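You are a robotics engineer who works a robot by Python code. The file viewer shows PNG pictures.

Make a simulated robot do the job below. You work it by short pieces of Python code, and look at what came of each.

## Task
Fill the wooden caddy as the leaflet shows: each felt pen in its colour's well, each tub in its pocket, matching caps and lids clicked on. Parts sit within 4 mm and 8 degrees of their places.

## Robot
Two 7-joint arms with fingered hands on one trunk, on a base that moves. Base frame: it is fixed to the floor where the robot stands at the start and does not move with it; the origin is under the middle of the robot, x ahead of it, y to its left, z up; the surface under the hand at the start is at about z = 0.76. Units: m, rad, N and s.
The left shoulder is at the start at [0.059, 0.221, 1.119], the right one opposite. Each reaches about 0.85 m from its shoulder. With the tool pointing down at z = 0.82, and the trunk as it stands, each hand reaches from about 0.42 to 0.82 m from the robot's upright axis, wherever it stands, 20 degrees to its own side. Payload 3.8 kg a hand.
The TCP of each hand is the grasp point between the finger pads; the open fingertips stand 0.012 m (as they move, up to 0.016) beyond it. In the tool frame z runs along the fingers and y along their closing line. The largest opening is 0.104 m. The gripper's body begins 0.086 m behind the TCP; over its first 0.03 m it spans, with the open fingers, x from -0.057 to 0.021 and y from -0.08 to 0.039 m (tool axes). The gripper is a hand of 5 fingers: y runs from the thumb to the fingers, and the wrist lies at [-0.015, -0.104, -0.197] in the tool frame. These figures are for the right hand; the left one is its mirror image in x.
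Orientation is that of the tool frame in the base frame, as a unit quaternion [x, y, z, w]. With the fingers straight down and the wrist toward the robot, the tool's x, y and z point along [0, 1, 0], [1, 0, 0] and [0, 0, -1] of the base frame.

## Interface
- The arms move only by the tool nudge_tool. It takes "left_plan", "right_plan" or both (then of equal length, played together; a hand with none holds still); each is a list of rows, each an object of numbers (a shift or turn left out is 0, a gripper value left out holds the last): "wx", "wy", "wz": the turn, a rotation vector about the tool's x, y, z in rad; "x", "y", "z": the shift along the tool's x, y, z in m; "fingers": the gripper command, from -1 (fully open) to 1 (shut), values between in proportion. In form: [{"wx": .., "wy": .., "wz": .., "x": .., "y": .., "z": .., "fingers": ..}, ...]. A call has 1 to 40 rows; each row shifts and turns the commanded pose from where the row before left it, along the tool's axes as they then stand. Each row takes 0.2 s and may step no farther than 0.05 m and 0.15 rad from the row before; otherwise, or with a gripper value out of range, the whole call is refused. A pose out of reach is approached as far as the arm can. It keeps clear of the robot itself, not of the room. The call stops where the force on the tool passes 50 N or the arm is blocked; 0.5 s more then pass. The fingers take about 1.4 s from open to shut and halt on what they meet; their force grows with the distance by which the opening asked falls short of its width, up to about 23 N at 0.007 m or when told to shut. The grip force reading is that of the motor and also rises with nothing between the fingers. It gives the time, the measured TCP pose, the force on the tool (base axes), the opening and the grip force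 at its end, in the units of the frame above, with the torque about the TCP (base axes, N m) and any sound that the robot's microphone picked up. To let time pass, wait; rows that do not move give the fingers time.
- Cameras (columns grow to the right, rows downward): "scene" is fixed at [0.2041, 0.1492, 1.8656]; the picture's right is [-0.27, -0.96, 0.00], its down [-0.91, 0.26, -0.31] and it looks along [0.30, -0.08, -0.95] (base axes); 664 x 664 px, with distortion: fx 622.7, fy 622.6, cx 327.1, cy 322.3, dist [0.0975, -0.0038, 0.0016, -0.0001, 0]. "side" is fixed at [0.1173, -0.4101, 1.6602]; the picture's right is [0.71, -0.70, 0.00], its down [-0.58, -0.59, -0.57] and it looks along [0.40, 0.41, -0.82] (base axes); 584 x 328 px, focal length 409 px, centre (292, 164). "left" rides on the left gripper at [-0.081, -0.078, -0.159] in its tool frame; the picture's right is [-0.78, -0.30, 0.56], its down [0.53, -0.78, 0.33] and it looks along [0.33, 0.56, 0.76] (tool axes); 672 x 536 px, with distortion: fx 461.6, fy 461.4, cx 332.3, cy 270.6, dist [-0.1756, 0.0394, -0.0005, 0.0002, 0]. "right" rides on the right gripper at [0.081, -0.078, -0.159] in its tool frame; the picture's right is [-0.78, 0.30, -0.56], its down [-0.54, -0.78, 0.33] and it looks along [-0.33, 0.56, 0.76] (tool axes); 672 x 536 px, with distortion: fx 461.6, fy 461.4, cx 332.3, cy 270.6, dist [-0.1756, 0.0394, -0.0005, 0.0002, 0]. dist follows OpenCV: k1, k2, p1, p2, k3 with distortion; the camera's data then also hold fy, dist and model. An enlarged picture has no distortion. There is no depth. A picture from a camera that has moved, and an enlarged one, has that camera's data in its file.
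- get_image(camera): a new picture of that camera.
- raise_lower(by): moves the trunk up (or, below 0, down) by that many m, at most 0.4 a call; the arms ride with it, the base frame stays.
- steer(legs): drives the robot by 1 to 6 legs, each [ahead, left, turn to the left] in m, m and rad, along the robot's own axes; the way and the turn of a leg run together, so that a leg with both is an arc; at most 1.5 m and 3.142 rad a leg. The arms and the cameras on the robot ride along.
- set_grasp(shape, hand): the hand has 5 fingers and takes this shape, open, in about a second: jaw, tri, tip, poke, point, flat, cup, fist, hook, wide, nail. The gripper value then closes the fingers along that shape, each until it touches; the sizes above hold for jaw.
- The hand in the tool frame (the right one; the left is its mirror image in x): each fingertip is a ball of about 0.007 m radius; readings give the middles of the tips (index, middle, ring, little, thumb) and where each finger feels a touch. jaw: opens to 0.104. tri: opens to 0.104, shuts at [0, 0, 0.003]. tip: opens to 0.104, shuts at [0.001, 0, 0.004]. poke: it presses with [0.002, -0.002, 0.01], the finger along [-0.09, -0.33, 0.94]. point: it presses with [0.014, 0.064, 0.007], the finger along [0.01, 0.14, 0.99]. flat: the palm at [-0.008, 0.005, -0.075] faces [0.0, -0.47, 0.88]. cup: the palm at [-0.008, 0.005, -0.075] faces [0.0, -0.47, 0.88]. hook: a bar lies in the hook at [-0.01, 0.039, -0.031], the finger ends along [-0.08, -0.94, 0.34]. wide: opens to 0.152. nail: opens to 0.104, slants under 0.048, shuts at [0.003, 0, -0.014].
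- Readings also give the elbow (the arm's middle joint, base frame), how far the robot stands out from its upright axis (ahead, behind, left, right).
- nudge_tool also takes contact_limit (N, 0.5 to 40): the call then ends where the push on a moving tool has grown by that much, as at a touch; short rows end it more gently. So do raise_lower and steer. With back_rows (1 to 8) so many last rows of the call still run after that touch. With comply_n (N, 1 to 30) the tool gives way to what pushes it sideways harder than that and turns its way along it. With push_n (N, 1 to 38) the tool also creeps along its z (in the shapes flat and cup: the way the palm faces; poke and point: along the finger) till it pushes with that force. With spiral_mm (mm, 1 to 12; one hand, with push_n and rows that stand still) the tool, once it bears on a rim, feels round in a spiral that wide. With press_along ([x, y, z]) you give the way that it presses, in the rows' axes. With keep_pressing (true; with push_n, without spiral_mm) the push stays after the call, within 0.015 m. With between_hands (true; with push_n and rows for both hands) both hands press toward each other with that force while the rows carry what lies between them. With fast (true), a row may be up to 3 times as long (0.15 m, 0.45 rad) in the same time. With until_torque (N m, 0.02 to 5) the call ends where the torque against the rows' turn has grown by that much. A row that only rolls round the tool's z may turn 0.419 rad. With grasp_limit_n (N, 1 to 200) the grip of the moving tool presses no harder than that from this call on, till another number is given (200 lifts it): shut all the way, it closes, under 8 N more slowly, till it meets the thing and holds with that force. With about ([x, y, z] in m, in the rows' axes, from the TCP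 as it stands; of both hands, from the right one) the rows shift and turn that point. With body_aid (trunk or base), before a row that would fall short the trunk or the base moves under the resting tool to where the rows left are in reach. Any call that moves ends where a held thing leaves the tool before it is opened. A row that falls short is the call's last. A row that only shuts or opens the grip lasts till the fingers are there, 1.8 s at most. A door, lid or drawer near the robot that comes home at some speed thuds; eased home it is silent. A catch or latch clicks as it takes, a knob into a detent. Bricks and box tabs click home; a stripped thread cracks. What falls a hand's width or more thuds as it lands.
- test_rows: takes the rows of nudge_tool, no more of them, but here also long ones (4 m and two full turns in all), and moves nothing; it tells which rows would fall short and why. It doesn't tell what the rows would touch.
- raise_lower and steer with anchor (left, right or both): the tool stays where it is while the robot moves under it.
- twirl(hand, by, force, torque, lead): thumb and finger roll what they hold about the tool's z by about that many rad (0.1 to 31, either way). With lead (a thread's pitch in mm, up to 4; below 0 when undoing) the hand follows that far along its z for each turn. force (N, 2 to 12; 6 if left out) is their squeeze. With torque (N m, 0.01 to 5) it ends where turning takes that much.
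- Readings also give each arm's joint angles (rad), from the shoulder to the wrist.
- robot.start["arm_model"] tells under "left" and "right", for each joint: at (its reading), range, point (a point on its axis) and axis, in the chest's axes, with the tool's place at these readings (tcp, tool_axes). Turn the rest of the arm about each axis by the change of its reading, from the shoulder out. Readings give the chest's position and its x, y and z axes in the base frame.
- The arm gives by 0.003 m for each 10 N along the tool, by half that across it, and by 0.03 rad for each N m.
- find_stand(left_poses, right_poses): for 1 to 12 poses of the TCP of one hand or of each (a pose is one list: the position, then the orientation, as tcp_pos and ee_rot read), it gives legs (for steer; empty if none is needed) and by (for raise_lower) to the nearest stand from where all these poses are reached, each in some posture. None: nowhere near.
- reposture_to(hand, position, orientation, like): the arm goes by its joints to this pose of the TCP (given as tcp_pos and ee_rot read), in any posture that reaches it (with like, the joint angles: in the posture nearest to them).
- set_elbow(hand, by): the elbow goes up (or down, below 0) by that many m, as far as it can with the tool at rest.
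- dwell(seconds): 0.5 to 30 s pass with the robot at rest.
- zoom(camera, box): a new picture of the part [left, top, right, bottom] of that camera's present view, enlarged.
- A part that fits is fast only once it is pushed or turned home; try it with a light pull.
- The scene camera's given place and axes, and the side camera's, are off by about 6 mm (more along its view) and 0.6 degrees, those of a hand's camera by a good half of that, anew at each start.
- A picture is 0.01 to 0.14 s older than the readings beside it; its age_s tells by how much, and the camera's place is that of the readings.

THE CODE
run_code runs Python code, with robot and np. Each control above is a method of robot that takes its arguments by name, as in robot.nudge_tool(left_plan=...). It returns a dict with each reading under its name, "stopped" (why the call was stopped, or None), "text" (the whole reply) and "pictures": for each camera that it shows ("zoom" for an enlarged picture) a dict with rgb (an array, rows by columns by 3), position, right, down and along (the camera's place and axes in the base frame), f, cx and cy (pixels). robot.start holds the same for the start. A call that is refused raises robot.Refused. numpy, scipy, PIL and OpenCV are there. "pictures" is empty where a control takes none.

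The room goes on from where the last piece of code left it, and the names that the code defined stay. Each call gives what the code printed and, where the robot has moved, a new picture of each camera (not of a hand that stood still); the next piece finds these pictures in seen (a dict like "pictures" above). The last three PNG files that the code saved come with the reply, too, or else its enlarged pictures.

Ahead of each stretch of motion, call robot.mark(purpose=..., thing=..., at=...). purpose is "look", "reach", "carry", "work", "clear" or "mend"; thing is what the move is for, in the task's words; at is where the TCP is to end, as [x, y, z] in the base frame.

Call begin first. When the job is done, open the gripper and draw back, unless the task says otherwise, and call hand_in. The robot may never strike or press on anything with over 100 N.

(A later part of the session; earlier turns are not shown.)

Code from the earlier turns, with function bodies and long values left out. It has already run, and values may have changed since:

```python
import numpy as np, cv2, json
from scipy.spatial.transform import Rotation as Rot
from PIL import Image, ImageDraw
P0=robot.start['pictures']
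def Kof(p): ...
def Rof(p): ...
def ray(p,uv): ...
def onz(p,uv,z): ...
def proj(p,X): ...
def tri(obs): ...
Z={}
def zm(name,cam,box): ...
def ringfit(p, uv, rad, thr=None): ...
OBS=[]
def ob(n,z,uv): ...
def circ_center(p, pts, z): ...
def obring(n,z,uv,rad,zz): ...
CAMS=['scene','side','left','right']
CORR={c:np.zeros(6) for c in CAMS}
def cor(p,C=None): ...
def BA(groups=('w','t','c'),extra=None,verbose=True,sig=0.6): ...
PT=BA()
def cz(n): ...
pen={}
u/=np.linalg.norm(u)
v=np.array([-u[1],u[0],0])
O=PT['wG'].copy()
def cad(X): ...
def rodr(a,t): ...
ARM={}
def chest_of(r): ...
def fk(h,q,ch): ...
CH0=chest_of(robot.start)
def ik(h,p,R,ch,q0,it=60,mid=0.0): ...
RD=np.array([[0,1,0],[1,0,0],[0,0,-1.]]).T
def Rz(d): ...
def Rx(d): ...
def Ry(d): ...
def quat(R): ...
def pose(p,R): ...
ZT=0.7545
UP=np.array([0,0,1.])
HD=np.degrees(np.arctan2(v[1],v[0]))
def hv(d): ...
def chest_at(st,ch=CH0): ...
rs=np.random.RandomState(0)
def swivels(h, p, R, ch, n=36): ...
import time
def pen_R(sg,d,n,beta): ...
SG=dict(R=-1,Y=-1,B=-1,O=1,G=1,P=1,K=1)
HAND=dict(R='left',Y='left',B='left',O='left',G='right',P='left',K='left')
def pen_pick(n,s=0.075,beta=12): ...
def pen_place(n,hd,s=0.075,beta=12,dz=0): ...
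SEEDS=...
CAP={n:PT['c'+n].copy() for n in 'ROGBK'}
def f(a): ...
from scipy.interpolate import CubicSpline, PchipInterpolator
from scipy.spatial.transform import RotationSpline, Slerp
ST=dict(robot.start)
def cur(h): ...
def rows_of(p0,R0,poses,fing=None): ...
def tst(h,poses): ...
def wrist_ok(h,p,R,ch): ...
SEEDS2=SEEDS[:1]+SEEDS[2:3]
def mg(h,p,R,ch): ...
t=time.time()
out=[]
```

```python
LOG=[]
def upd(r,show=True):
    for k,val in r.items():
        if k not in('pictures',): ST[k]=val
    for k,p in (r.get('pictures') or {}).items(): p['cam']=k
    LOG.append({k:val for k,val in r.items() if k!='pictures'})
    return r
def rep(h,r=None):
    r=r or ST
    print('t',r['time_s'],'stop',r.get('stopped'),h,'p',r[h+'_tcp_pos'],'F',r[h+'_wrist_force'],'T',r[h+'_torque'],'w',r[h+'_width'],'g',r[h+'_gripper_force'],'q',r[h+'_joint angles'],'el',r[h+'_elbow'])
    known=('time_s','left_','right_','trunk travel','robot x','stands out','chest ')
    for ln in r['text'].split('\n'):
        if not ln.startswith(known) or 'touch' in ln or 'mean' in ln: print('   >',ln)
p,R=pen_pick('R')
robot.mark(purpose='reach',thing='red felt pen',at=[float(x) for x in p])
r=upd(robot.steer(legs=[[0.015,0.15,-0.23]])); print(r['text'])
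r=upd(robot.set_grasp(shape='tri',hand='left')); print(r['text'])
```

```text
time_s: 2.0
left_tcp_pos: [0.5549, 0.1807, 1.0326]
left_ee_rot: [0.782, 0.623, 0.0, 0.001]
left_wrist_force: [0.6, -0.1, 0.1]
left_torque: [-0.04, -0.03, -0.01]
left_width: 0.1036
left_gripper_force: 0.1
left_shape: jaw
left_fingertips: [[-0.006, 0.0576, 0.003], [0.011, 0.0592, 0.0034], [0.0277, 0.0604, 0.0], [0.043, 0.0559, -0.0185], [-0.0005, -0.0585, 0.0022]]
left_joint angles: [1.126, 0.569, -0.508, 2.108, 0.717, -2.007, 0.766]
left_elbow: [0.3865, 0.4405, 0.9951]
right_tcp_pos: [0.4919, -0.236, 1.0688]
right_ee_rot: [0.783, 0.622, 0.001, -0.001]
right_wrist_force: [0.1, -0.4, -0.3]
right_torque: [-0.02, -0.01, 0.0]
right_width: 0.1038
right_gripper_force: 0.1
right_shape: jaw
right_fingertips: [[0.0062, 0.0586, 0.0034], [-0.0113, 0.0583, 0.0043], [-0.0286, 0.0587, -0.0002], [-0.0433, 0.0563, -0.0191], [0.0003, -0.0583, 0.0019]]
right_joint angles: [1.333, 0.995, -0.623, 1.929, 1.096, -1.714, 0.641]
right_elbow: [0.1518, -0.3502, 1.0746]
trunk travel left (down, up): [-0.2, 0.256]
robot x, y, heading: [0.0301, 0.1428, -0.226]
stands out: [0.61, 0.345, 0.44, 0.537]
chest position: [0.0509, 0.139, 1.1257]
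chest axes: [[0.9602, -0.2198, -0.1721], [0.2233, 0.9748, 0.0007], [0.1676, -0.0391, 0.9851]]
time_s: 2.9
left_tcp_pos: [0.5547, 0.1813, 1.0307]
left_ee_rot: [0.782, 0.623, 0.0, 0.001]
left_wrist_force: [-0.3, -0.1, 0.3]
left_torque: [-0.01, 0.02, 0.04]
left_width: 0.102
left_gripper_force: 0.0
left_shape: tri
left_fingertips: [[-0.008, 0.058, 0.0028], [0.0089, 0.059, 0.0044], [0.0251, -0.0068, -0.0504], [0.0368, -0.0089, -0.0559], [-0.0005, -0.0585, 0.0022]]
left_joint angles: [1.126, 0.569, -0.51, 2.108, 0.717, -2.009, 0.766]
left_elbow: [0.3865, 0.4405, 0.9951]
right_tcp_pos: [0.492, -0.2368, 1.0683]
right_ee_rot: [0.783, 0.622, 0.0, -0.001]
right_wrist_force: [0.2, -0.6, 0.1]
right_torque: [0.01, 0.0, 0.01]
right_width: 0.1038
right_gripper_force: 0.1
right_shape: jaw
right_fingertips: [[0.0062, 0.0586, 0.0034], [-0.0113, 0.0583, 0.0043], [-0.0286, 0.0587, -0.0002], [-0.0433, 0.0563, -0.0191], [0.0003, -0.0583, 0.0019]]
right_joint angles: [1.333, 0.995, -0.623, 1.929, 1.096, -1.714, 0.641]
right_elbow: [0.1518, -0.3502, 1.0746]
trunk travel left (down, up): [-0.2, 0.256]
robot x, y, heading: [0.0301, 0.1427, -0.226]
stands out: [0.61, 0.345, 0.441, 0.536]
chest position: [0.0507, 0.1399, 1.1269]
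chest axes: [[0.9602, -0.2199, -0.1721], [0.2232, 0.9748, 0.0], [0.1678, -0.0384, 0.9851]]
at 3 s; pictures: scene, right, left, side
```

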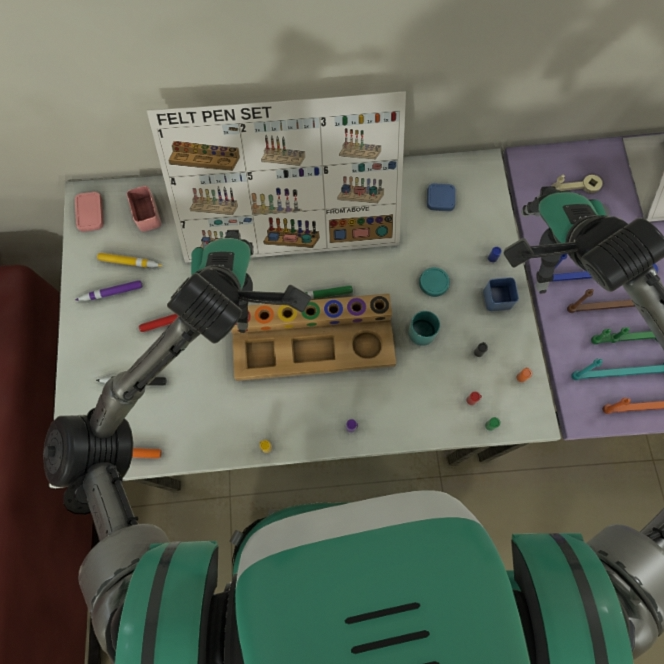

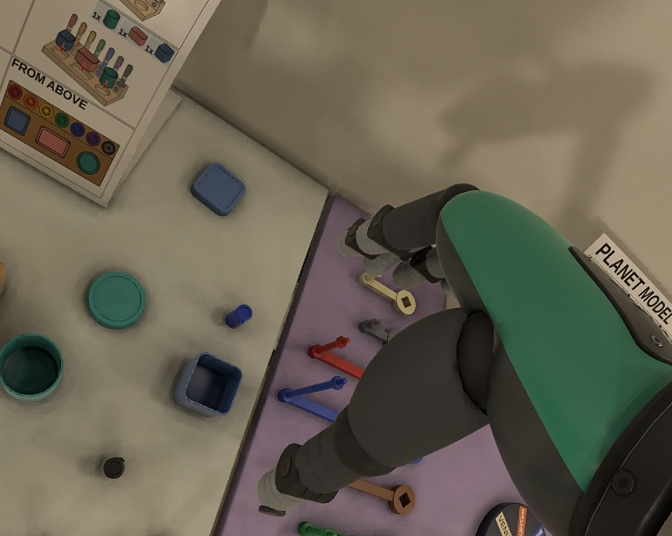

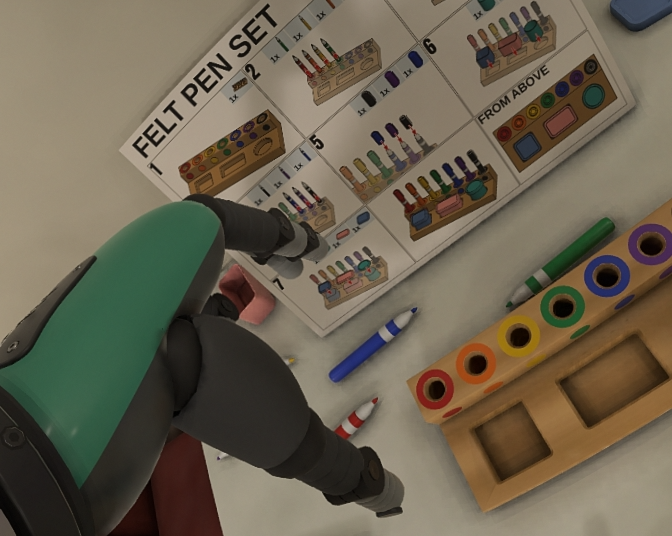

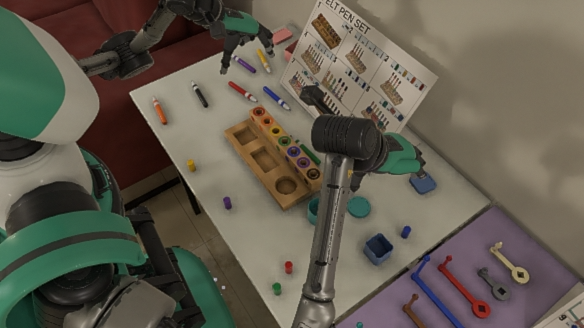

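```python
def snap(cam):
    r=robot.get_image(camera=cam); p=r['pictures'][cam]; p['cam']=cam; return p
def gray(p): return cv2.cvtColor(p['rgb'],cv2.COLOR_RGB2GRAY).astype(np.float32)
# leaflet plane + reference texture
def plane_of(pts):
    pts=np.array(pts); c=pts.mean(0); n=np.linalg.svd(pts-c)[2][2]; return c,n*np.sign(n[2])
LP=plane_of([PT['f%d'%i] for i in range(1,6)]+[[0.8954,0.2648,1.0217],[0.8279,-0.1487,1.0232]])
def onplane(p,uv,pl):
    o,d=ray(p,uv); return o+d*((pl[0]-o)@pl[1])/(d@pl[1])
REF=zm('S_leafall','scene',[145,85,415,270])
g=gray(REF); mask=np.zeros(g.shape,np.uint8); cv2.fillPoly(mask,[np.array([[35,175],[620,135],[610,490],[260,520],[250,460],[100,470]])],255)
fe=cv2.goodFeaturesToTrack(cv2.GaussianBlur(g,(0,0),2),36,0.02,45,mask=mask,blockSize=9)[:,0]
LF={'L%02d'%i:q for i,q in enumerate(fe)}
for n,q in LF.items(): OBS.append((n,REF,np.array(q,float))); PT[n]=onplane(cor(REF),q,LP)
e1=np.cross(LP[1],UP); e1/=np.linalg.norm(e1); e2=np.cross(LP[1],e1)
def samp(p,X,img):
    uv=proj(p,X.reshape(-1,3)).reshape(X.shape[:-1]+(2,)).astype(np.float32)
    return cv2.remap(img,uv[...,0],uv[...,1],cv2.INTER_LINEAR,borderValue=0),uv
def auto_leaf(p,half=0.014,srch=0.005,res=0.0005):
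    q=cor(p); g=gray(p); gr=cv2.GaussianBlur(gray(REF),(0,0),0.6); n_=0; H,W=g.shape
    for n in LF:
        X0=onplane(cor(REF),LF[n],(PT[n],LP[1])); 
        c=(X0-q['position'])@Rof(q)
        if c[2]<0.05 or np.hypot(c[0],c[1])/c[2]>1.15: continue
        a=np.arange(-half,half+1e-9,res); A=X0+a[None,:,None]*e1+a[:,None,None]*e2
        b=np.arange(-half-srch,half+srch+1e-9,res); B=X0+b[None,:,None]*e1+b[:,None,None]*e2
        T,_=samp(cor(REF),A,gr); I,uv=samp(q,B,g)
        if uv.min()<1 or uv[...,0].max()>W-2 or uv[...,1].max()>H-2: continue
        m=cv2.matchTemplate(cv2.GaussianBlur(I,(0,0),1.2),cv2.GaussianBlur(T,(0,0),1.2),cv2.TM_CCOEFF_NORMED); i,j=np.unravel_index(m.argmax(),m.shape)
        if m[i,j]<0.88 or min(i,j)==0 or max(i,j)==m.shape[0]-1: continue
        di=0.5*(m[i-1,j]-m[i+1,j])/(m[i-1,j]-2*m[i,j]+m[i+1,j]); dj=0.5*(m[i,j-1]-m[i,j+1])/(m[i,j-1]-2*m[i,j]+m[i,j+1])
        X=X0+((j+dj)*res-srch)*e1+((i+di)*res-srch)*e2
        OBS.append((n,p,proj(q,X)[0])); n_+=1
    return n_
def circle_fit(p,C,r,w=0.003,nrm=UP,minfrac=0.45,tol=0.00025,fitr=False,gmin=6):
    # find the horizontal circle near C by edge search; returns the shift in its plane
    q=cor(p); c=(C-q['position'])@Rof(q)
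    if c[2]<0.05 or np.hypot(c[0],c[1])/c[2]>1.15: return None
    lab=cv2.cvtColor(cv2.GaussianBlur(p['rgb'].astype(np.float32),(0,0),0.6)/255,cv2.COLOR_RGB2Lab); H,W=lab.shape[:2]
    C=np.array(C,float); th=np.linspace(0,2*np.pi,72,endpoint=False); dd=np.c_[np.cos(th),np.sin(th),0*th]
    for it in range(2):
        ww=w if it==0 else max(w/2,0.0015); s=np.linspace(-ww,ww,41); X=C+(r+s)[None,:,None]*dd[:,None,:]
        I,uv=samp(q,X,lab); ok=(uv.min((1,2))>1)&(uv[...,0].max(1)<W-2)&(uv[...,1].max(1)<H-2)
        G=np.linalg.norm(I[:,4:]-I[:,:-4],axis=2); k=G.argmax(1); gm=G.max(1); ok&=gm>gmin*0.3
        idx=np.arange(G.shape[1])[None]; wt=np.maximum(G-0.6*gm[:,None],0)*(np.abs(idx-k[:,None])<7); off=np.interp((wt*idx).sum(1)/np.maximum(wt.sum(1),1e-9)+2,np.arange(41),s)
        if ok.sum()<72*minfrac: return None
        A=np.c_[dd[:,:2],np.ones(72)]; best=None; ii=np.where(ok)[0]
        for _ in range(80):
            j=rs.choice(ii,3,replace=False)
            try: x=np.linalg.solve(A[j],off[j])
            except: continue
            if abs(x[2])>(0.003 if fitr else 0.0008): continue
            inl=ok&(np.abs(A@x-off)<tol*1.5)
            if best is None or inl.sum()>best.sum(): best=inl
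        if best is None or best.sum()<72*minfrac: return None
        x=np.linalg.lstsq(A[best],off[best],rcond=None)[0]; C[:2]+=x[:2]
        if fitr and it==0: r+=x[2]
    return C,r+x[2],int(best.sum())
RR=0.01745
def auto_rings(p,names='ROYGBPK'):
    o=[]
    for n in names:
        f_=circle_fit(p,PT['w'+n],RR,minfrac=0.55)
        if f_: OBS.append(('w'+n,p,proj(cor(p),f_[0])[0])); o.append((n,((f_[0]-PT['w'+n])[:2]*1000).round(1).tolist(),round(f_[1]*1000,2),f_[2]))
    return o
for k in ('scene','left','right','side'): seen[k]['cam']=k
V1={k:seen[k] for k in seen}
for nm,p in [('L0',P0['left']),('R0',P0['right']),('L1',V1['left']),('R1',V1['right']),('Dleaf',zm('D_leaf1','side',[270,0,450,170]))]:
    print(nm,auto_leaf(p))
print(auto_rings(V1['left'])); print(auto_rings(zm('S_cad1','scene',[230,280,400,390])))
```

```text
L0 21
R0 7
L1 21
R1 4
Dleaf 27
[('R', [1.7, -0.8], np.float64(17.42), 71), ('O', [1.6, -0.9], np.float64(17.43), 69), ('Y', [1.5, -1.0], np.float64(17.68), 71), ('G', [1.3, -1.2], np.float64(17.5), 72), ('B', [1.5, -1.4], np.float64(17.48), 72), ('P', [1.4, -1.6], np.float64(17.43), 55)]
[('O', [0.5, 0.1], np.float64(17.4), 72), ('Y', [0.5, -0.0], np.float64(17.51), 51), ('G', [0.3, -0.0], np.float64(17.4), 54), ('B', [0.4, -0.1], np.float64(17.38), 72), ('P', [0.4, -0.1], np.float64(17.37), 72), ('K', [0.3, -0.0], np.float64(17.35), 72)]
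at 3 s; pictures: 051_zoom.png, 052_zoom.png, 053_zoom.png
```

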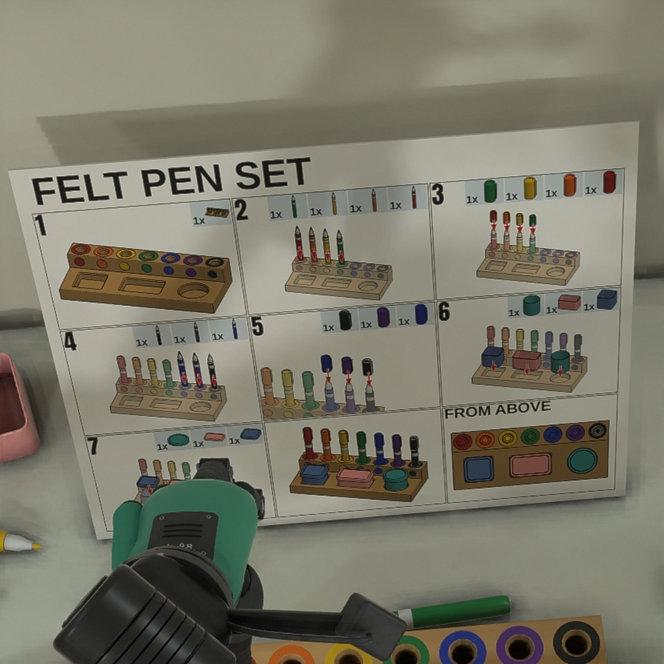

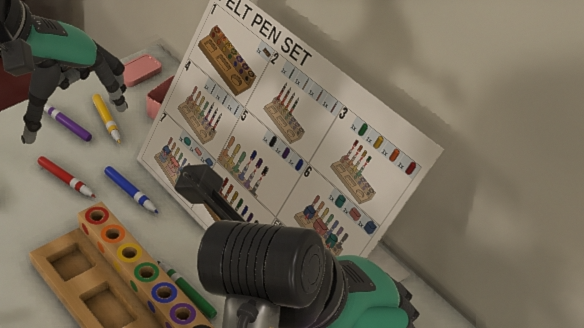

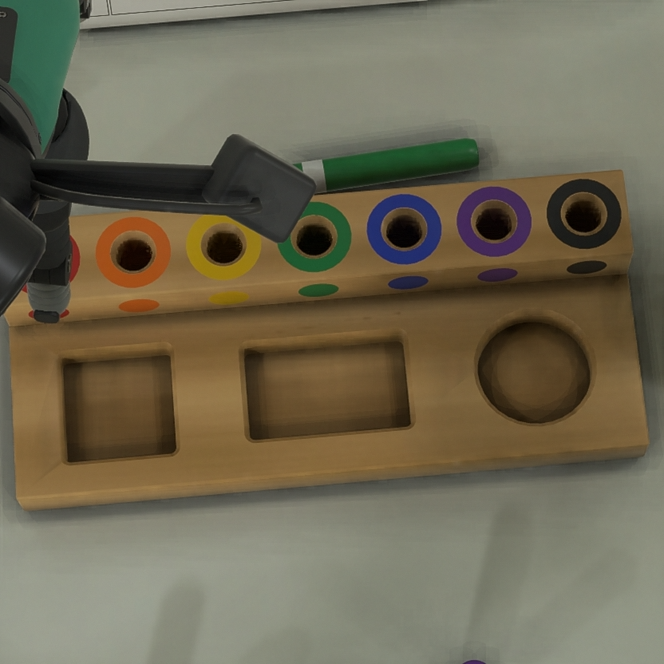

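```python
VIEWC={}
def vkey(p): return (p['cam'],)+tuple(np.round(p['position'],4))
def cor(p,C=None,view=True):
    d=(C or CORR)[p['cam']].copy()
    if view and vkey(p) in VIEWC: d=d+VIEWC[vkey(p)]
    R=Rof(p); q=dict(p); q['position']=np.array(p['position'])+R@d[:3]; R2=R@Rot.from_rotvec(d[3:]).as_matrix()
    q['right'],q['down'],q['along']=R2.T; return q
def skew(a): return np.array([[0,-a[2],a[1]],[a[2],0,-a[0]],[-a[1],a[0],0]])
FIX={}  # name -> (xyz, sigma xyz) priors
def BA(show=(),iters=8,sig=0.35):
    cnt={}
    for n,p,uv in OBS: cnt.setdefault(n,set()).add(vkey(p))
    names=sorted(n for n in cnt if len(cnt[n])>1); idx={n:i for i,n in enumerate(names)}
    ob_=[(n,p,uv) for n,p,uv in OBS if n in idx]
    views=sorted(set(vkey(p) for n,p,uv in ob_ if p['cam'] in('left','right'))); vi={k:i for i,k in enumerate(views)}
    for n in names:
        if n not in PT: PT[n]=tri([(cor(p),uv) for m,p,uv in ob_ if m==n])[0]
    nv=len(views); N=24+6*nv+3*len(names); o2=24+6*nv
    x=np.r_[np.concatenate([CORR[c] for c in CAMS]),np.concatenate([VIEWC.get(k,np.zeros(6)) for k in views]),np.concatenate([PT[n] for n in names])]
    pre=[]
    for n,p,uv in ob_:
        o,d=ray(p,uv); R=Rof(p); pre.append((n,CAMS.index(p['cam']),vi.get(vkey(p),-1),o,R,R.T@d))
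    for it in range(iters):
        H=np.zeros((N,N)); b=np.zeros(N); es=[]
        def add(cols,J,r,w=1):
            cols=np.array(cols); H[np.ix_(cols,cols)]+=w*J.T@J; b[cols]-=w*J.T@r
        for n,ci,k,o,R,dc in pre:
            d=x[6*ci:6*ci+6]+(x[24+6*k:30+6*k] if k>=0 else 0); X=x[o2+3*idx[n]:o2+3*idx[n]+3]
            Q=Rot.from_rotvec(d[3:]).as_matrix(); c=Q.T@(R.T@(X-o)-d[:3])
            a=np.cross(dc,[0,1,0]); a/=np.linalg.norm(a); Bm=np.array([a,np.cross(dc,a)])
            s=sig*0.001*(0.6+0.4*np.linalg.norm(c)/0.5)*(1.5 if ci==1 else 1); r=Bm@c/s; es.append(np.linalg.norm(Bm@c)*1000)
            Jc=np.c_[-Bm@Q.T,Bm@skew(c)]/s; Jx=Bm@Q.T@R.T/s
            cols=list(range(6*ci,6*ci+6))+(list(range(24+6*k,30+6*k)) if k>=0 else [])+list(range(o2+3*idx[n],o2+3*idx[n]+3))
            add(cols,np.c_[Jc,Jc,Jx] if k>=0 else np.c_[Jc,Jx],r,1/(1+(r@r)/6))
        for i,c in enumerate(CAMS):
            s=(1 if i<2 else 0.55)*np.array([.004,.004,.009,.007,.007,.007]); add(range(6*i,6*i+6),np.diag(1/s),x[6*i:6*i+6]/s)
        for k in range(nv):
            s=np.array([.0007]*3+[.0015]*3); add(range(24+6*k,30+6*k),np.diag(1/s),x[24+6*k:30+6*k]/s)
        for g in 'wtc':
            cols=[o2+3*idx[n]+2 for n in names if n[0]==g and len(n)==2]
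            if len(cols)>1: M=(np.eye(len(cols))-1/len(cols))/0.0003; add(cols,M,M@x[cols])
        for n,(X,s) in FIX.items():
            if n in idx: cols=list(range(o2+3*idx[n],o2+3*idx[n]+3)); s=np.array(s); add(cols,np.diag(1/s),(x[cols]-X)/s)
        x+=np.linalg.solve(H+1e-3*np.eye(N),b)
    Cv=np.sqrt(np.diag(np.linalg.inv(H+1e-3*np.eye(N))))
    for i,c in enumerate(CAMS): CORR[c]=x[6*i:6*i+6].copy(); print(c,(CORR[c][:3]*1000).round(1),np.degrees(CORR[c][3:]).round(2),'+-',(Cv[6*i:6*i+3]*1000).round(1))
    for k in views: VIEWC[k]=x[24+6*vi[k]:30+6*vi[k]].copy()
    for n in names: PT[n]=x[o2+3*idx[n]:o2+3*idx[n]+3].copy()
    es=np.array(es); print('n',len(es),'median mm',np.median(es).round(2),'bad',[(ob_[i][0],ob_[i][1]['cam'],es[i].round(1)) for i in np.where(es>1.2)[0]])
    print('view corr max mm',max(np.abs(VIEWC[k][:3]).max() for k in views).round(4)*1000)
    for n in show: print(n,PT[n],(Cv[o2+3*idx[n]:o2+3*idx[n]+3]*1000).round(1))
for n,uv in [('tR',(378.5,398)),('tB',(417.5,308)),('tG',(506,307))]: pass
zm('L1_tips','left',[310,280,540,450]); zm('R1_a','right',[60,150,290,350]); zm('R1_b','right',[0,320,260,500])
BA(show=['wR','wK','tR','cK'])
```

```text
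scene [ -0.7   2.4 -13.2] [ 0.21 -0.1  -0.96] +- [2.6 2.7 5.1]
side [ 1.1 -3.6  8.5] [ 0.13 -0.15 -0.06] +- [2.4 2.7 4.7]
left [ 2.5 -1.2 -3.6] [0.19 0.09 0.13] +- [1.7 1.6 2.7]
right [-1.   0.3 -2.3] [-0.15 -0.16  0.18] +- [1.8 1.7 2.7]
n 190 median mm 0.1 bad []
view corr max mm 0.5
wR [0.591  0.2047 0.8167] [2.5 2.5 4.3]
wK [ 0.5497 -0.0428  0.8167] [2.2 1.7 4.3]
tR [0.6414 0.2698 0.7668] [2.9 2.9 4.9]
cK [ 0.4314 -0.2037  0.796 ] [2.  2.1 4.5]
at 3 s; pictures: 054_zoom.png, 055_zoom.png, 056_zoom.png
```

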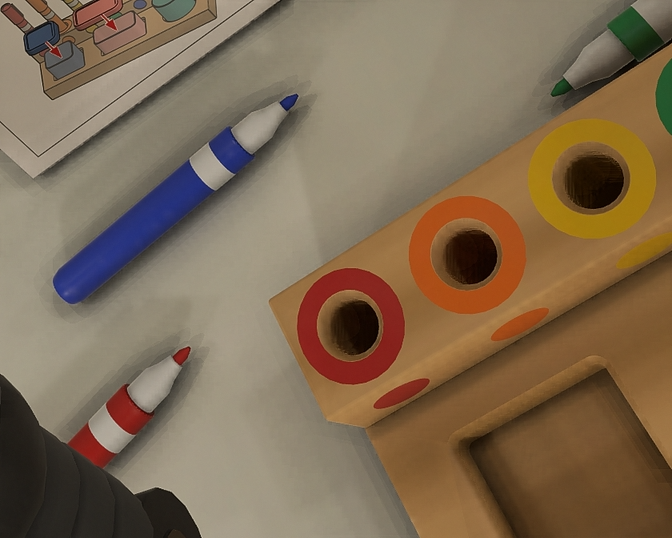

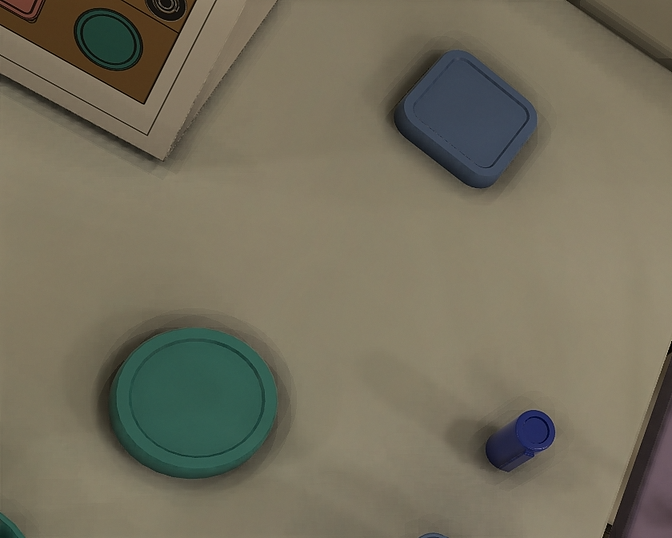

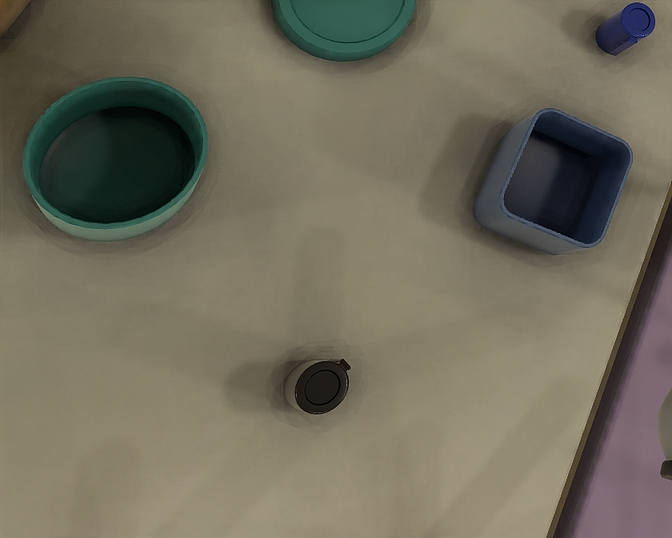

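```python
for n,z,uv in [('tR','L1_tips',(189.5,347.5)),('tB','L1_tips',(297.5,95)),('tG','L1_tips',(552,95)),('f1','R1_a',(148.5,135)),('f5','R1_a',(144,103)),('lT','R1_a',(196,395)),('cB','R1_a',(536,428.5)),('lB','R1_a',(469,111)),('cK','R1_b',(321.5,387))]: ob(n,z,uv)
BA(show=['wR','wK','tR','cK'])
def fw(w): return float(np.clip(1-w/0.052,-1,1))
def spline(p0,R0,wps,vmax=0.04,wmax=0.12,ease=(1,1),nmin=1):
    P=[np.array(p0)]+[np.array(w[0],float) for w in wps]; Rs=[R0]+[w[1] for w in wps]
    c=[max(np.linalg.norm(P[i+1]-P[i])/vmax,Rot.from_matrix(Rs[i].T@Rs[i+1]).magnitude()/wmax,0.3) for i in range(len(P)-1)]
    T=np.r_[0,np.cumsum(c)]
    fp=PchipInterpolator(T,np.array(P))
    Q=Rot.from_matrix(Rs).as_quat()
    for i in range(1,len(Q)):
        if Q[i]@Q[i-1]<0: Q[i]*=-1
    fq=PchipInterpolator(T,Q)
    tt=np.linspace(0,T[-1],400); pp=fp(tt); rr=Rot.from_quat(fq(tt))
    ds=np.maximum(np.linalg.norm(np.diff(pp,axis=0),axis=1)/vmax,(rr[:-1].inv()*rr[1:]).magnitude()/wmax); s=np.r_[0,np.cumsum(ds+1e-9)]; Ls=s[-1]
    best=None
    for n in range(max(nmin,1),200):
        wts=np.ones(n); k=np.arange(n)
        if ease[0]: wts=np.minimum(wts,(k+0.8)/2.4)
        if ease[1]: wts=np.minimum(wts,(n-k-0.4)/2.6)
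        if wts.sum()>=Ls: break
    ss=np.cumsum(wts)/wts.sum()*Ls; ti=np.interp(ss,s,tt); ti[-1]=T[-1]
    return [(fp(t),Rot.from_quat(fq(t)).as_matrix()) for t in ti],np.interp(ti,T,np.arange(len(T)))
def plan(h,wps,w=None,wspan=(0,1),start=None,**kw):
    p0,R0=start or cur(h); poses,ph=spline(p0,R0,wps,**kw); fing=None
    if w is not None:
        f0=FCMD[h]; f1=fw(w); n=len(poses); a=np.clip((np.arange(1,n+1)/n-wspan[0])/(wspan[1]-wspan[0]),0,1)
        fing=[None if x==0 else f0+(f1-f0)*x for x in a]
        # avoid changes under 3 mm (they go by way of a wider opening)
        last=f0
        for i in range(n):
            if fing[i] is None: continue
            if abs(fing[i]-last)*0.052<0.0035 : fing[i]=None
            else:
                if abs(f1-fing[i])*0.052<0.0035: fing[i]=f1
                last=fing[i]
    return poses,fing
FCMD=dict(left=-1.,right=-1.)
def simq(h,poses,q0=None,ch=None):
    q=np.array(ST[h+'_joint angles'] if q0 is None else q0); ch=ch or chest_of(ST); out=[]
    for p,R in poses:
        q,e,m,pts=ik(h,p,R,ch,q,it=20); out.append((q.copy(),e,m,pts))
    return out
def check(h,poses,fing=None):
    rows=rows_of(*cur(h),poses,fing); o=simq(h,poses)
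    t=robot.test_rows(**{h+'_plan':rows[:40]})['text'].split('\n')[0]
    print(len(rows),'rows;',t,'| model: err %.4f margin %.2f min elbow z %.3f min wrist z %.3f'%(max(a[1] for a in o),min(a[2] for a in o),min(a[3][3][2] for a in o),min(a[3][5][2] for a in o)),'q end',o[-1][0].round(2))
    return t.startswith('every')
def run(h,poses,fing=None,show=True,**kw):
    rows=rows_of(*cur(h),poses,fing)
    for i in range(0,len(rows),40):
        r=upd(robot.nudge_tool(**{h+'_plan':rows[i:i+40]},**kw))
        for x in rows[i:i+40]:
            if 'fingers' in x: FCMD[h]=x['fingers']
        if r['stopped']: break
    p,R=cur(h)
    if show: rep(h); print('   err mm',((p-poses[-1][0])*1000).round(1),'deg',np.degrees(Rot.from_matrix(R@poses[-1][1].T).as_rotvec()).round(2))
    return r
def go(h,wps,purpose=None,thing=None,w=None,wspan=(0,1),test=True,nk=None,**kw):
    poses,fing=plan(h,wps,w,wspan,**kw)
    if test and not check(h,poses,fing): raise RuntimeError('not in reach')
    if purpose: robot.mark(purpose=purpose,thing=thing,at=[round(float(x),4) for x in wps[-1][0]])
    return run(h,poses,fing,**(nk or {}))
PENPX=dict(R=('S_pens1',(324,444),(631,351)),Y=('S_pens1',(132,104),(432,146)),P=('S_pens1',(338,232),(29,308)),K=('S_pens2',(447,150),(124,143)),G=('S_cad',(402,105),(46,159)),B=('L_tips',(342,221),(627,56)),O=('S_pens2',(410,490),(93,475)))
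def refresh():
    global ZT,u,v,O,HD
    zt=np.mean([PT['t'+n][2] for n in 'RYBKOG']); ZT=zt-0.008
    for n,(z,a,b) in PENPX.items():
        a,b=onz(cz(z),a,zt),onz(cz(z),b,zt); d=(b-a)/np.linalg.norm(b-a); pen[n]=(b-d*0.125,b)
    u=(PT['wK']-PT['wR']); u[2]=0; u/=np.linalg.norm(u); v=np.array([-u[1],u[0],0]); O=np.mean([PT['w'+n] for n in 'ROYGBPK'],0); O[2]=0; HD=np.degrees(np.arctan2(v[1],v[0]))
    print('table z',round(ZT,4),'well top',PT['wG'][2].round(4),'HD',HD.round(2))
refresh()
p,R=pen_pick('R',s=0.075,beta=10); print(p)
r=go('left',[(p+[0,0,0.12],R),(p+[0,0,0.045],R)],'reach','red felt pen',w=0.036,wspan=(0.1,0.9))
print(ST['left_fingertips'])
```

```text
scene [ -0.4   2.4 -12.8] [ 0.2  -0.1  -0.98] +- [2.6 2.7 5.1]
side [ 1.2 -3.8  8.8] [ 0.12 -0.18 -0.06] +- [2.3 2.7 4.7]
left [ 2.7 -1.2 -4.1] [0.18 0.08 0.12] +- [1.7 1.6 2.7]
right [-1.   0.2 -2.7] [-0.21 -0.19  0.21] +- [1.7 1.7 2.6]
n 199 median mm 0.1 bad [('tB', 'side', np.float64(1.3)), ('tG', 'side', np.float64(1.3)), ('lB', 'right', np.float64(1.4))]
view corr max mm 0.6
wR [0.5904 0.2043 0.8173] [2.5 2.4 4.3]
wK [ 0.5492 -0.0429  0.8174] [2.2 1.7 4.3]
tR [0.6405 0.2694 0.7677] [2.8 2.9 4.8]
cK [ 0.4309 -0.2036  0.797 ] [2.  2.  4.4]
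table z 0.7597 well top 0.8173 HD -9.45
[0.6374 0.3186 0.7717]
10 rows; every row is in reach | model: err 0.0000 margin 0.01 min elbow z 0.952 min wrist z 1.013 q end [ 0.69  0.84 -0.57  1.88  0.39 -1.51  0.81]
t 5.4 stop None left p [0.6374, 0.3189, 0.8175] F [-0.3, 0.5, 0.6] T [-0.04, -0.02, 0.01] w 0.036 g 0.0 q [0.857, 0.965, -0.806, 1.888, 0.504, -1.454, 0.941] el [0.3184, 0.5404, 0.9887]
   > left joints allow a turn about the tool's z of: [3.491, -0.873]
   err mm [0.  0.3 0.8] deg [-0.02  0.08  0.18]
[[-0.0083, 0.0253, 0.0045], [0.0094, 0.0257, 0.0041], [0.0248, -0.0073, -0.055], [0.036, -0.0076, -0.0619], [-0.0001, -0.0244, 0.0036]]
at 5 s; pictures: scene, left, side
```

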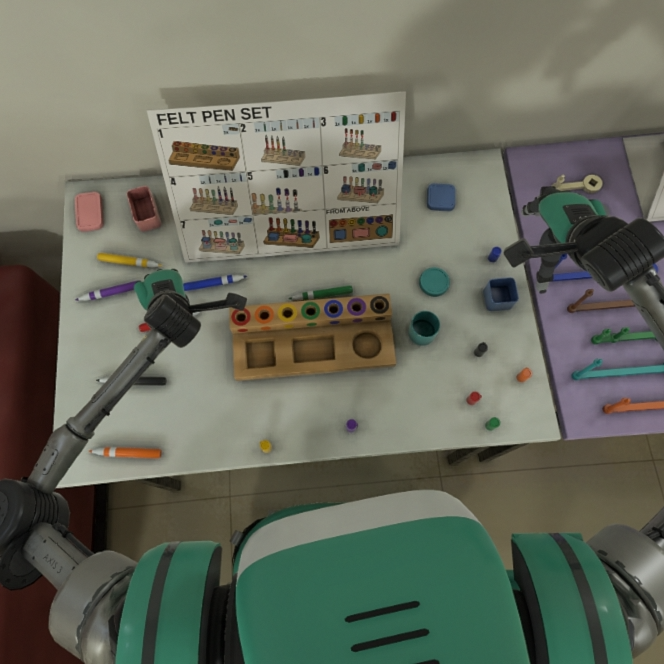

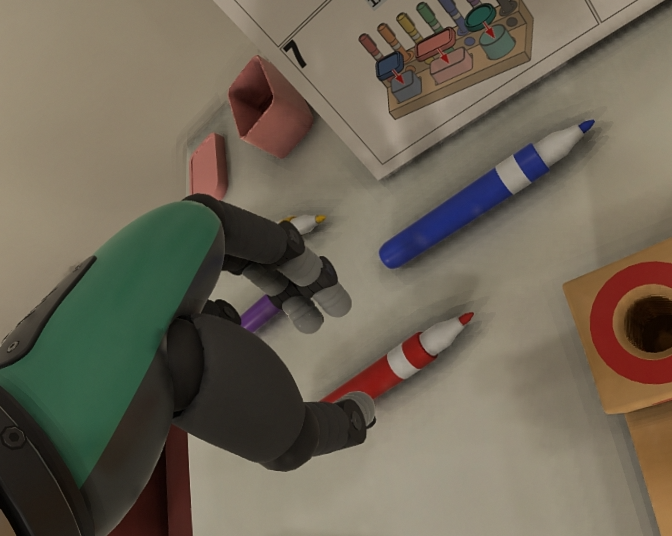

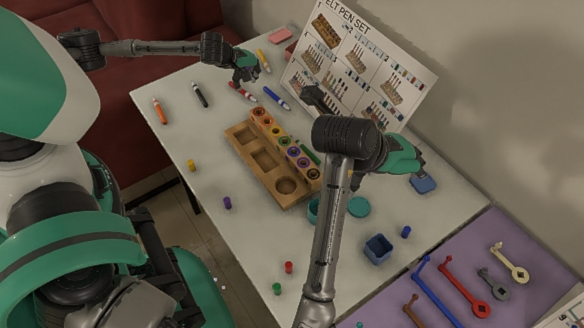

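```python
def tipsW(h):
    p,R=cur(h); return np.array([p+R@np.array(t) for t in ST[h+'_fingertips']])
def draw(p,pts=(),circ=(),lines=(),name='o.png',scale=1,crop=None,view=True):
    q=cor(p,view=view); im=p['rgb']
    x0=y0=0
    if crop is not None: x0,y0,x1,y1=[int(c) for c in crop]; x0=max(x0,0); y0=max(y0,0); im=im[y0:y1,x0:x1]
    im=cv2.resize(np.ascontiguousarray(im),None,fx=scale,fy=scale,interpolation=cv2.INTER_CUBIC)
    def P_(X): return ((proj(q,X)-[x0,y0]+0.5)*scale-0.5)
    for X in pts:
        a=P_(X)[0]; cv2.drawMarker(im,(int(round(a[0])),int(round(a[1]))),(0,255,255),cv2.MARKER_CROSS,8,1)
    for X,r in circ:  # spheres
        d=np.array(X)-q['position']; d/=np.linalg.norm(d); a=np.cross(d,[0.3,0.2,1]); a/=np.linalg.norm(a); b=np.cross(d,a); t=np.linspace(0,2*np.pi,40)
        cv2.polylines(im,[np.round(P_(X+r*(np.cos(t)[:,None]*a+np.sin(t)[:,None]*b))*16).astype(np.int32)],True,(255,255,0),1,cv2.LINE_AA,4)
    for l in lines: cv2.polylines(im,[np.round(P_(np.array(l))*16).astype(np.int32)],False,(0,255,0),1,cv2.LINE_AA,4)
    Image.fromarray(im).save(name)
for k in seen: seen[k]['cam']=k
V2=dict(seen); print(auto_leaf(V2['left']))
p=zm('L2_f','left',[260,200,500,450]); draw(p,pts=[PT['tR'],PT['tY']],circ=[(t,0.007) for t in tipsW('left')],name='a.png')
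p=zm('L2_b','left',[440,90,672,420]); draw(p,pts=[PT['tB'],PT['tR'],PT['wR']],name='b.png'); print(auto_rings(p,'R'))
p=zm('D2_f','side',[200,40,290,100]); draw(p,circ=[(t,0.007) for t in tipsW('left')],name='c.png',scale=1.5)
```

```text
0
[('R', [1.2, 2.5], np.float64(17.15), 50)]
at 5 s; pictures: a.png, b.png, c.png
```

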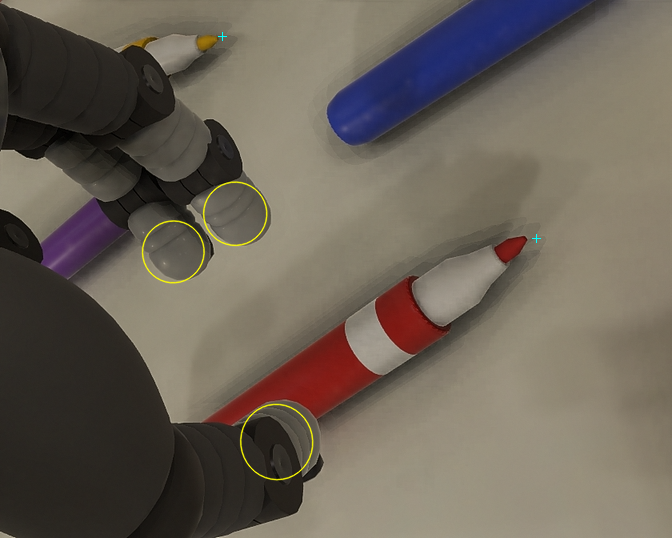

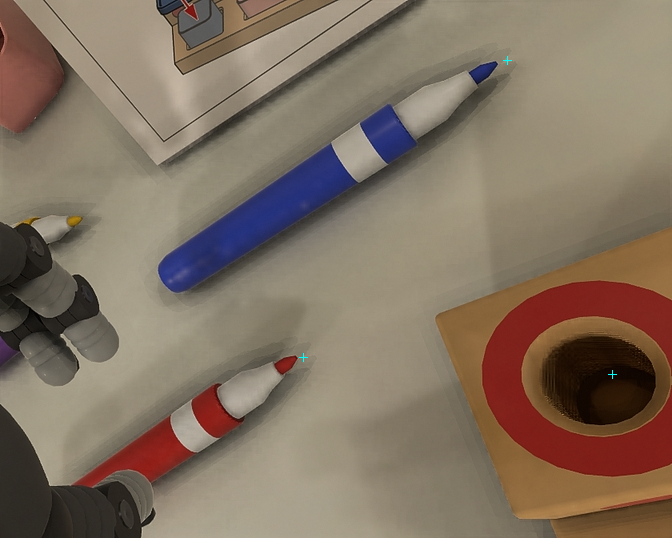

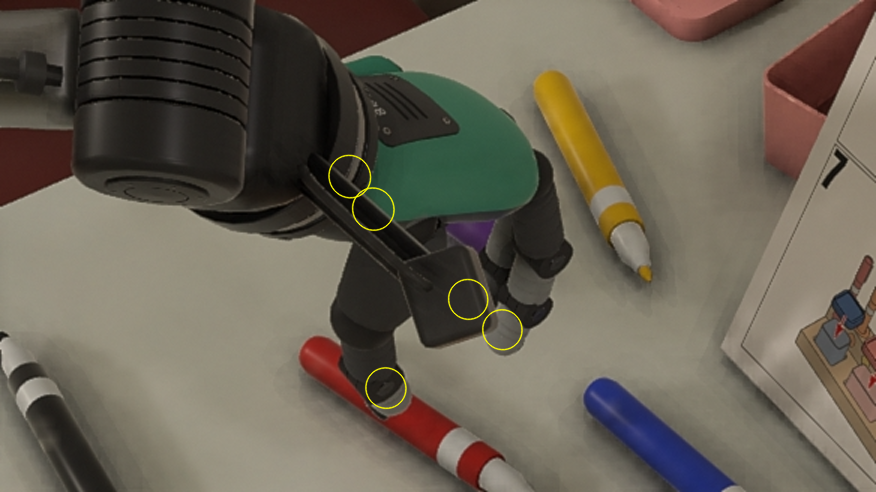

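```python
import inspect
TOOLOBS=[]  # (cam, ray in nominal camera axes, point in nominal camera axes)
def toolob(p,h,i,uv,off=None):
    X=tipsW(h)[i]; R=Rof(p); o,d=ray(p,uv); TOOLOBS.append((CAMS.index(p['cam']),R.T@d,R.T@(X-o)))
def BA(show=(),iters=8,sig=0.35,quiet=False):
    cnt={}
    for n,p,uv in OBS: cnt.setdefault(n,set()).add(vkey(p))
    names=sorted(n for n in cnt if len(cnt[n])>1 or n in FIX); idx={n:i for i,n in enumerate(names)}
    ob_=[(n,p,uv) for n,p,uv in OBS if n in idx]
    views=sorted(set(vkey(p) for n,p,uv in ob_ if p['cam'] in('left','right'))); vi={k:i for i,k in enumerate(views)}
    for n in names:
        if n not in PT: PT[n]=FIX[n][0].copy() if n in FIX else tri([(cor(p),uv) for m,p,uv in ob_ if m==n])[0]
    nv=len(views); N=24+6*nv+3*len(names); o2=24+6*nv
    x=np.r_[np.concatenate([CORR[c] for c in CAMS]),np.concatenate([VIEWC.get(k,np.zeros(6)) for k in views]),np.concatenate([PT[n] for n in names])]
    pre=[]
    for n,p,uv in ob_:
        o,d=ray(p,uv); R=Rof(p); pre.append((n,CAMS.index(p['cam']),vi.get(vkey(p),-1),o,R,R.T@d))
    def basis(dc):
        a=np.cross(dc,[0,1,0]); a/=np.linalg.norm(a); return np.array([a,np.cross(dc,a)])
    for it in range(iters):
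        H=np.zeros((N,N)); b=np.zeros(N); es=[]; te=[]
        def add(cols,J,r,w=1):
            cols=np.array(cols); H[np.ix_(cols,cols)]+=w*J.T@J; b[cols]-=w*J.T@r
        for n,ci,k,o,R,dc in pre:
            d=x[6*ci:6*ci+6]+(x[24+6*k:30+6*k] if k>=0 else 0); X=x[o2+3*idx[n]:o2+3*idx[n]+3]
            Q=Rot.from_rotvec(d[3:]).as_matrix(); c=Q.T@(R.T@(X-o)-d[:3]); Bm=basis(dc)
            s=sig*0.001*(0.6+0.4*np.linalg.norm(c)/0.5)*(1.5 if ci==1 else 1); r=Bm@c/s; es.append(np.linalg.norm(Bm@c)*1000)
            Jc=np.c_[-Bm@Q.T,Bm@skew(c)]/s; Jx=Bm@Q.T@R.T/s
            cols=list(range(6*ci,6*ci+6))+(list(range(24+6*k,30+6*k)) if k>=0 else [])+list(range(o2+3*idx[n],o2+3*idx[n]+3))
            add(cols,np.c_[Jc,Jc,Jx] if k>=0 else np.c_[Jc,Jx],r,1/(1+(r@r)/6))
        for ci,dc,Xc in TOOLOBS:
            d=x[6*ci:6*ci+6]; Q=Rot.from_rotvec(d[3:]).as_matrix(); c=Q.T@(Xc-d[:3]); Bm=basis(dc); s=0.0009; te.append((Bm@c*1000).round(1).tolist())
            add(range(6*ci,6*ci+6),np.c_[-Bm@Q.T,Bm@skew(c)]/s,Bm@c/s)
        for i,c in enumerate(CAMS):
            s=(1 if i<2 else 0.55)*np.array([.004,.004,.009,.007,.007,.007]); add(range(6*i,6*i+6),np.diag(1/s),x[6*i:6*i+6]/s)
        for k in range(nv):
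            s=np.array([.0007]*3+[.0015]*3); add(range(24+6*k,30+6*k),np.diag(1/s),x[24+6*k:30+6*k]/s)
        for g in 'wtc':
            cols=[o2+3*idx[n]+2 for n in names if n[0]==g and len(n)==2]
            if len(cols)>1: M=(np.eye(len(cols))-1/len(cols))/0.0003; add(cols,M,M@x[cols])
        for n,(X,s) in FIX.items():
            if n in idx: cols=list(range(o2+3*idx[n],o2+3*idx[n]+3)); s=np.array(s); add(cols,np.diag(1/s),(x[cols]-X)/s)
        x+=np.linalg.solve(H+1e-3*np.eye(N),b)
    Cv=np.sqrt(np.diag(np.linalg.inv(H+1e-3*np.eye(N))))
    for i,c in enumerate(CAMS):
        CORR[c]=x[6*i:6*i+6].copy()
        if not quiet or i>1: print(c,(CORR[c][:3]*1000).round(1),np.degrees(CORR[c][3:]).round(2),'+-',(Cv[6*i:6*i+3]*1000).round(1))
    for k in views: VIEWC[k]=x[24+6*vi[k]:30+6*vi[k]].copy()
    for n in names: PT[n]=x[o2+3*idx[n]:o2+3*idx[n]+3].copy()
    es=np.array(es); print('n',len(es),'median mm',np.median(es).round(2),'bad',[(ob_[i][0],ob_[i][1]['cam'],float(es[i].round(1))) for i in np.where(es>1.2)[0]],'tool',te)
    print('view corr max mm',max(np.abs(VIEWC[k][:3]).max() for k in views).round(4)*1000)
    for n in show: print(n,PT[n],(Cv[o2+3*idx[n]:o2+3*idx[n]+3]*1000).round(1))
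toolob(Z['L2_f'],'left',0,(237,213)); toolob(Z['L2_f'],'left',1,(176,249))
ob('tR','L2_f',(527,238)); ob('tY','L2_f',(221,38)); ob('tB','L2_b',(497,63))
BA(show=['wR','wK','tR']); refresh()
print(auto_leaf(V2['left'],half=0.011)); BA(show=['wR','wK','tR']); refresh()
a,b=pen['R']; draw(Z['L2_f'],pts=[PT['tR'],PT['tY']],circ=[(t,0.007) for t in tipsW('left')],lines=[[a,b]],name='a.png')
print(pen_pick('R',0.075,10)[0])
```

```text
scene [  0.    2.7 -18.7] [ 0.2  -0.18 -0.97] +- [2.4 2.6 2.8]
side [ 1.6 -2.4  3.8] [ 0.18 -0.19 -0.06] +- [2.2 2.4 3. ]
left [ 2.4 -0.9 -4.6] [ 0.16 -0.03  0.14] +- [0.7 0.7 2.1]
right [-0.3  0.2 -2.8] [-0.21 -0.19  0.24] +- [1.6 1.6 2. ]
n 203 median mm 0.11 bad [('tG', 'side', 1.4), ('lB', 'right', 1.2)] tool [[-0.1, 0.3], [0.0, -0.1]]
view corr max mm 0.6
wR [0.5916 0.2066 0.8151] [1.4 1.2 2.3]
wK [ 0.5501 -0.0426  0.8151] [1.5 1.2 2.4]
tR [0.6421 0.2721 0.7655] [1.5 1.4 2.4]
table z 0.7575 well top 0.8151 HD -9.45
0
scene [  0.    2.8 -18.7] [ 0.21 -0.18 -0.97] +- [2.4 2.6 2.8]
side [ 1.6 -2.4  3.8] [ 0.18 -0.19 -0.06] +- [2.2 2.4 3. ]
left [ 2.4 -0.9 -4.6] [ 0.16 -0.03  0.14] +- [0.7 0.7 2.1]
right [-0.3  0.2 -2.8] [-0.21 -0.19  0.24] +- [1.6 1.6 2. ]
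n 203 median mm 0.11 bad [('tG', 'side', 1.4)] tool [[-0.1, 0.3], [0.0, -0.1]]
view corr max mm 0.6
wR [0.5916 0.2066 0.8151] [1.4 1.2 2.3]
wK [ 0.5501 -0.0426  0.8151] [1.5 1.2 2.4]
tR [0.6421 0.2721 0.7655] [1.5 1.4 2.4]
table z 0.7575 well top 0.8151 HD -9.45
[0.6389 0.3212 0.7695]
at 5 s; pictures: a.png
```

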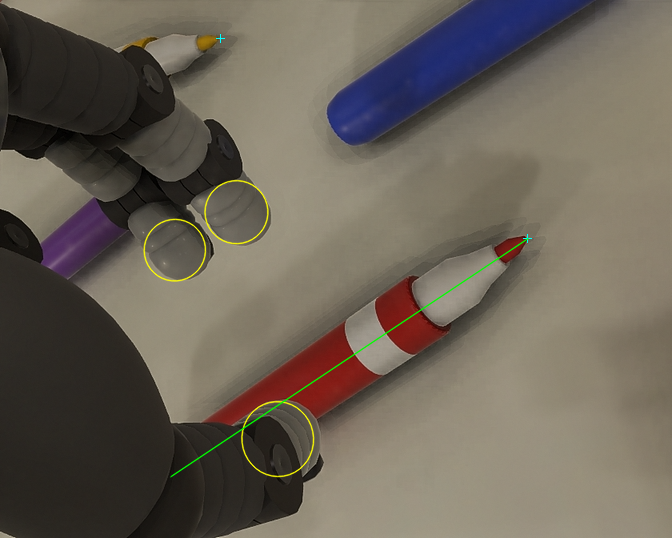

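```python
def line(h,p1,R1=None,step=0.004,start=None):
    p0,R0=start or cur(h); R1=R0 if R1 is None else R1; n=max(1,int(np.ceil(np.linalg.norm(np.array(p1)-p0)/step)))
    sl=Slerp([0,1],Rot.from_matrix([R0,R1])); return [(p0+(np.array(p1)-p0)*(i+1)/n,sl((i+1)/n).as_matrix()) for i in range(n)]
p,R=pen_pick('R',0.075,10)
p1=p.copy(); p1[2]=0.779
r=go('left',[(p1,R)],'reach','red felt pen',test=False,vmax=0.025)
p2=p.copy(); p2[2]=0.765
r=run('left',line('left',p2,R,0.002),contact_limit=2.5)
print(ST['left_fingertips'],tipsW('left')[:,2])
```

```text
t 6.7 stop None left p [0.6377, 0.3219, 0.7781] F [-0.8, -0.4, -0.4] T [-0.04, -0.01, 0.01] w 0.0351 g 0.0 q [0.801, 0.951, -0.831, 1.834, 0.45, -1.367, 0.955] el [0.3137, 0.5371, 0.9785]
   > left joints allow a turn about the tool's z of: [2.793, -1.047]
   err mm [-1.2  0.7 -0.9] deg [-0.02  0.12 -0.29]
t 8.3 stop stopped in row 5 (left hand): the force on the tool changed by as much as was asked; the commanded pose now lies on the row's line, as far along as the tool got left p [0.6394, 0.3211, 0.7739] F [0.9, 0.2, 0.1] T [-0.01, 0.03, -0.01] w 0.0366 g 0.0 q [0.794, 0.949, -0.833, 1.831, 0.443, -1.358, 0.96] el [0.3112, 0.5368, 0.975]
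   > left joints allow a turn about the tool's z of: [2.793, -1.047]
   > stopped in row 5 (left hand): the force on the tool changed by as much as was asked; the commanded pose now lies on the row's line, as far along as the tool got
   err mm [ 0.5 -0.1  8.9] deg [-0.02  0.12 -0.29]
[[-0.0097, 0.0252, 0.0028], [0.009, 0.0257, 0.0041], [0.0248, -0.0073, -0.055], [0.0367, -0.0083, -0.0609], [0.0004, -0.0263, 0.0027]] [0.7694 0.7714 0.8324 0.8403 0.7714]
at 8 s; pictures: scene, left, side
```

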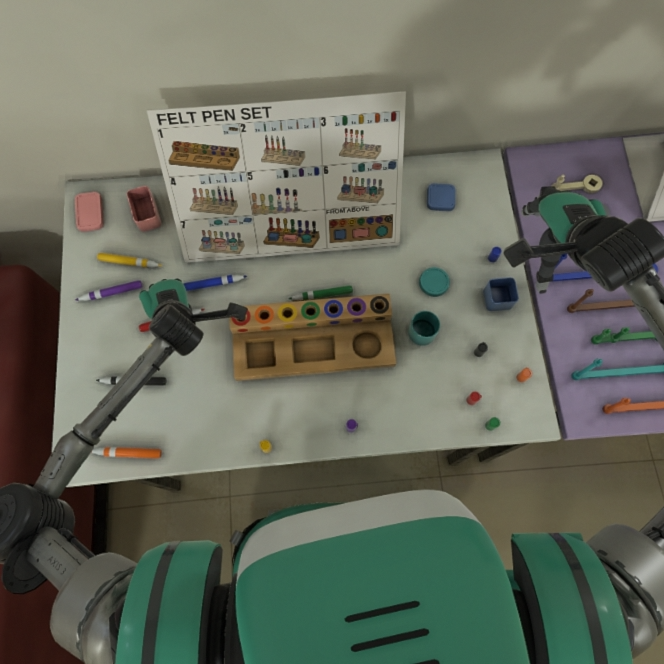

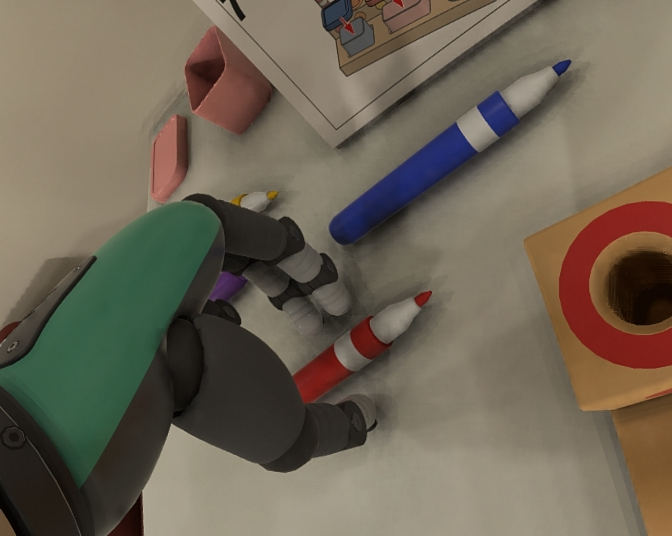

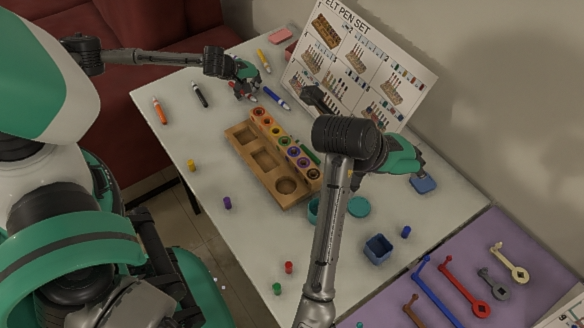

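```python
for k in seen: seen[k]['cam']=k
V3=dict(seen)
p=zm('L3_f','left',[260,230,460,450]); a,b=pen['R']; draw(p,pts=[PT['tR'],PT['tY']],circ=[(t,0.007) for t in tipsW('left')],lines=[[a,b]],name='a.png')
p=zm('L3_b','left',[440,40,672,420]); draw(p,pts=[PT['tB'],PT['tR'],PT['wR']],name='b.png'); print(auto_rings(p,'R'))
p=zm('D3_f','side',[205,55,285,115]); draw(p,circ=[(t,0.007) for t in tipsW('left')],name='c.png',scale=1.5)
```

```text
[('R', [-1.4, 0.1], np.float64(17.64), 48)]
at 8 s; pictures: a.png, b.png, c.png
```

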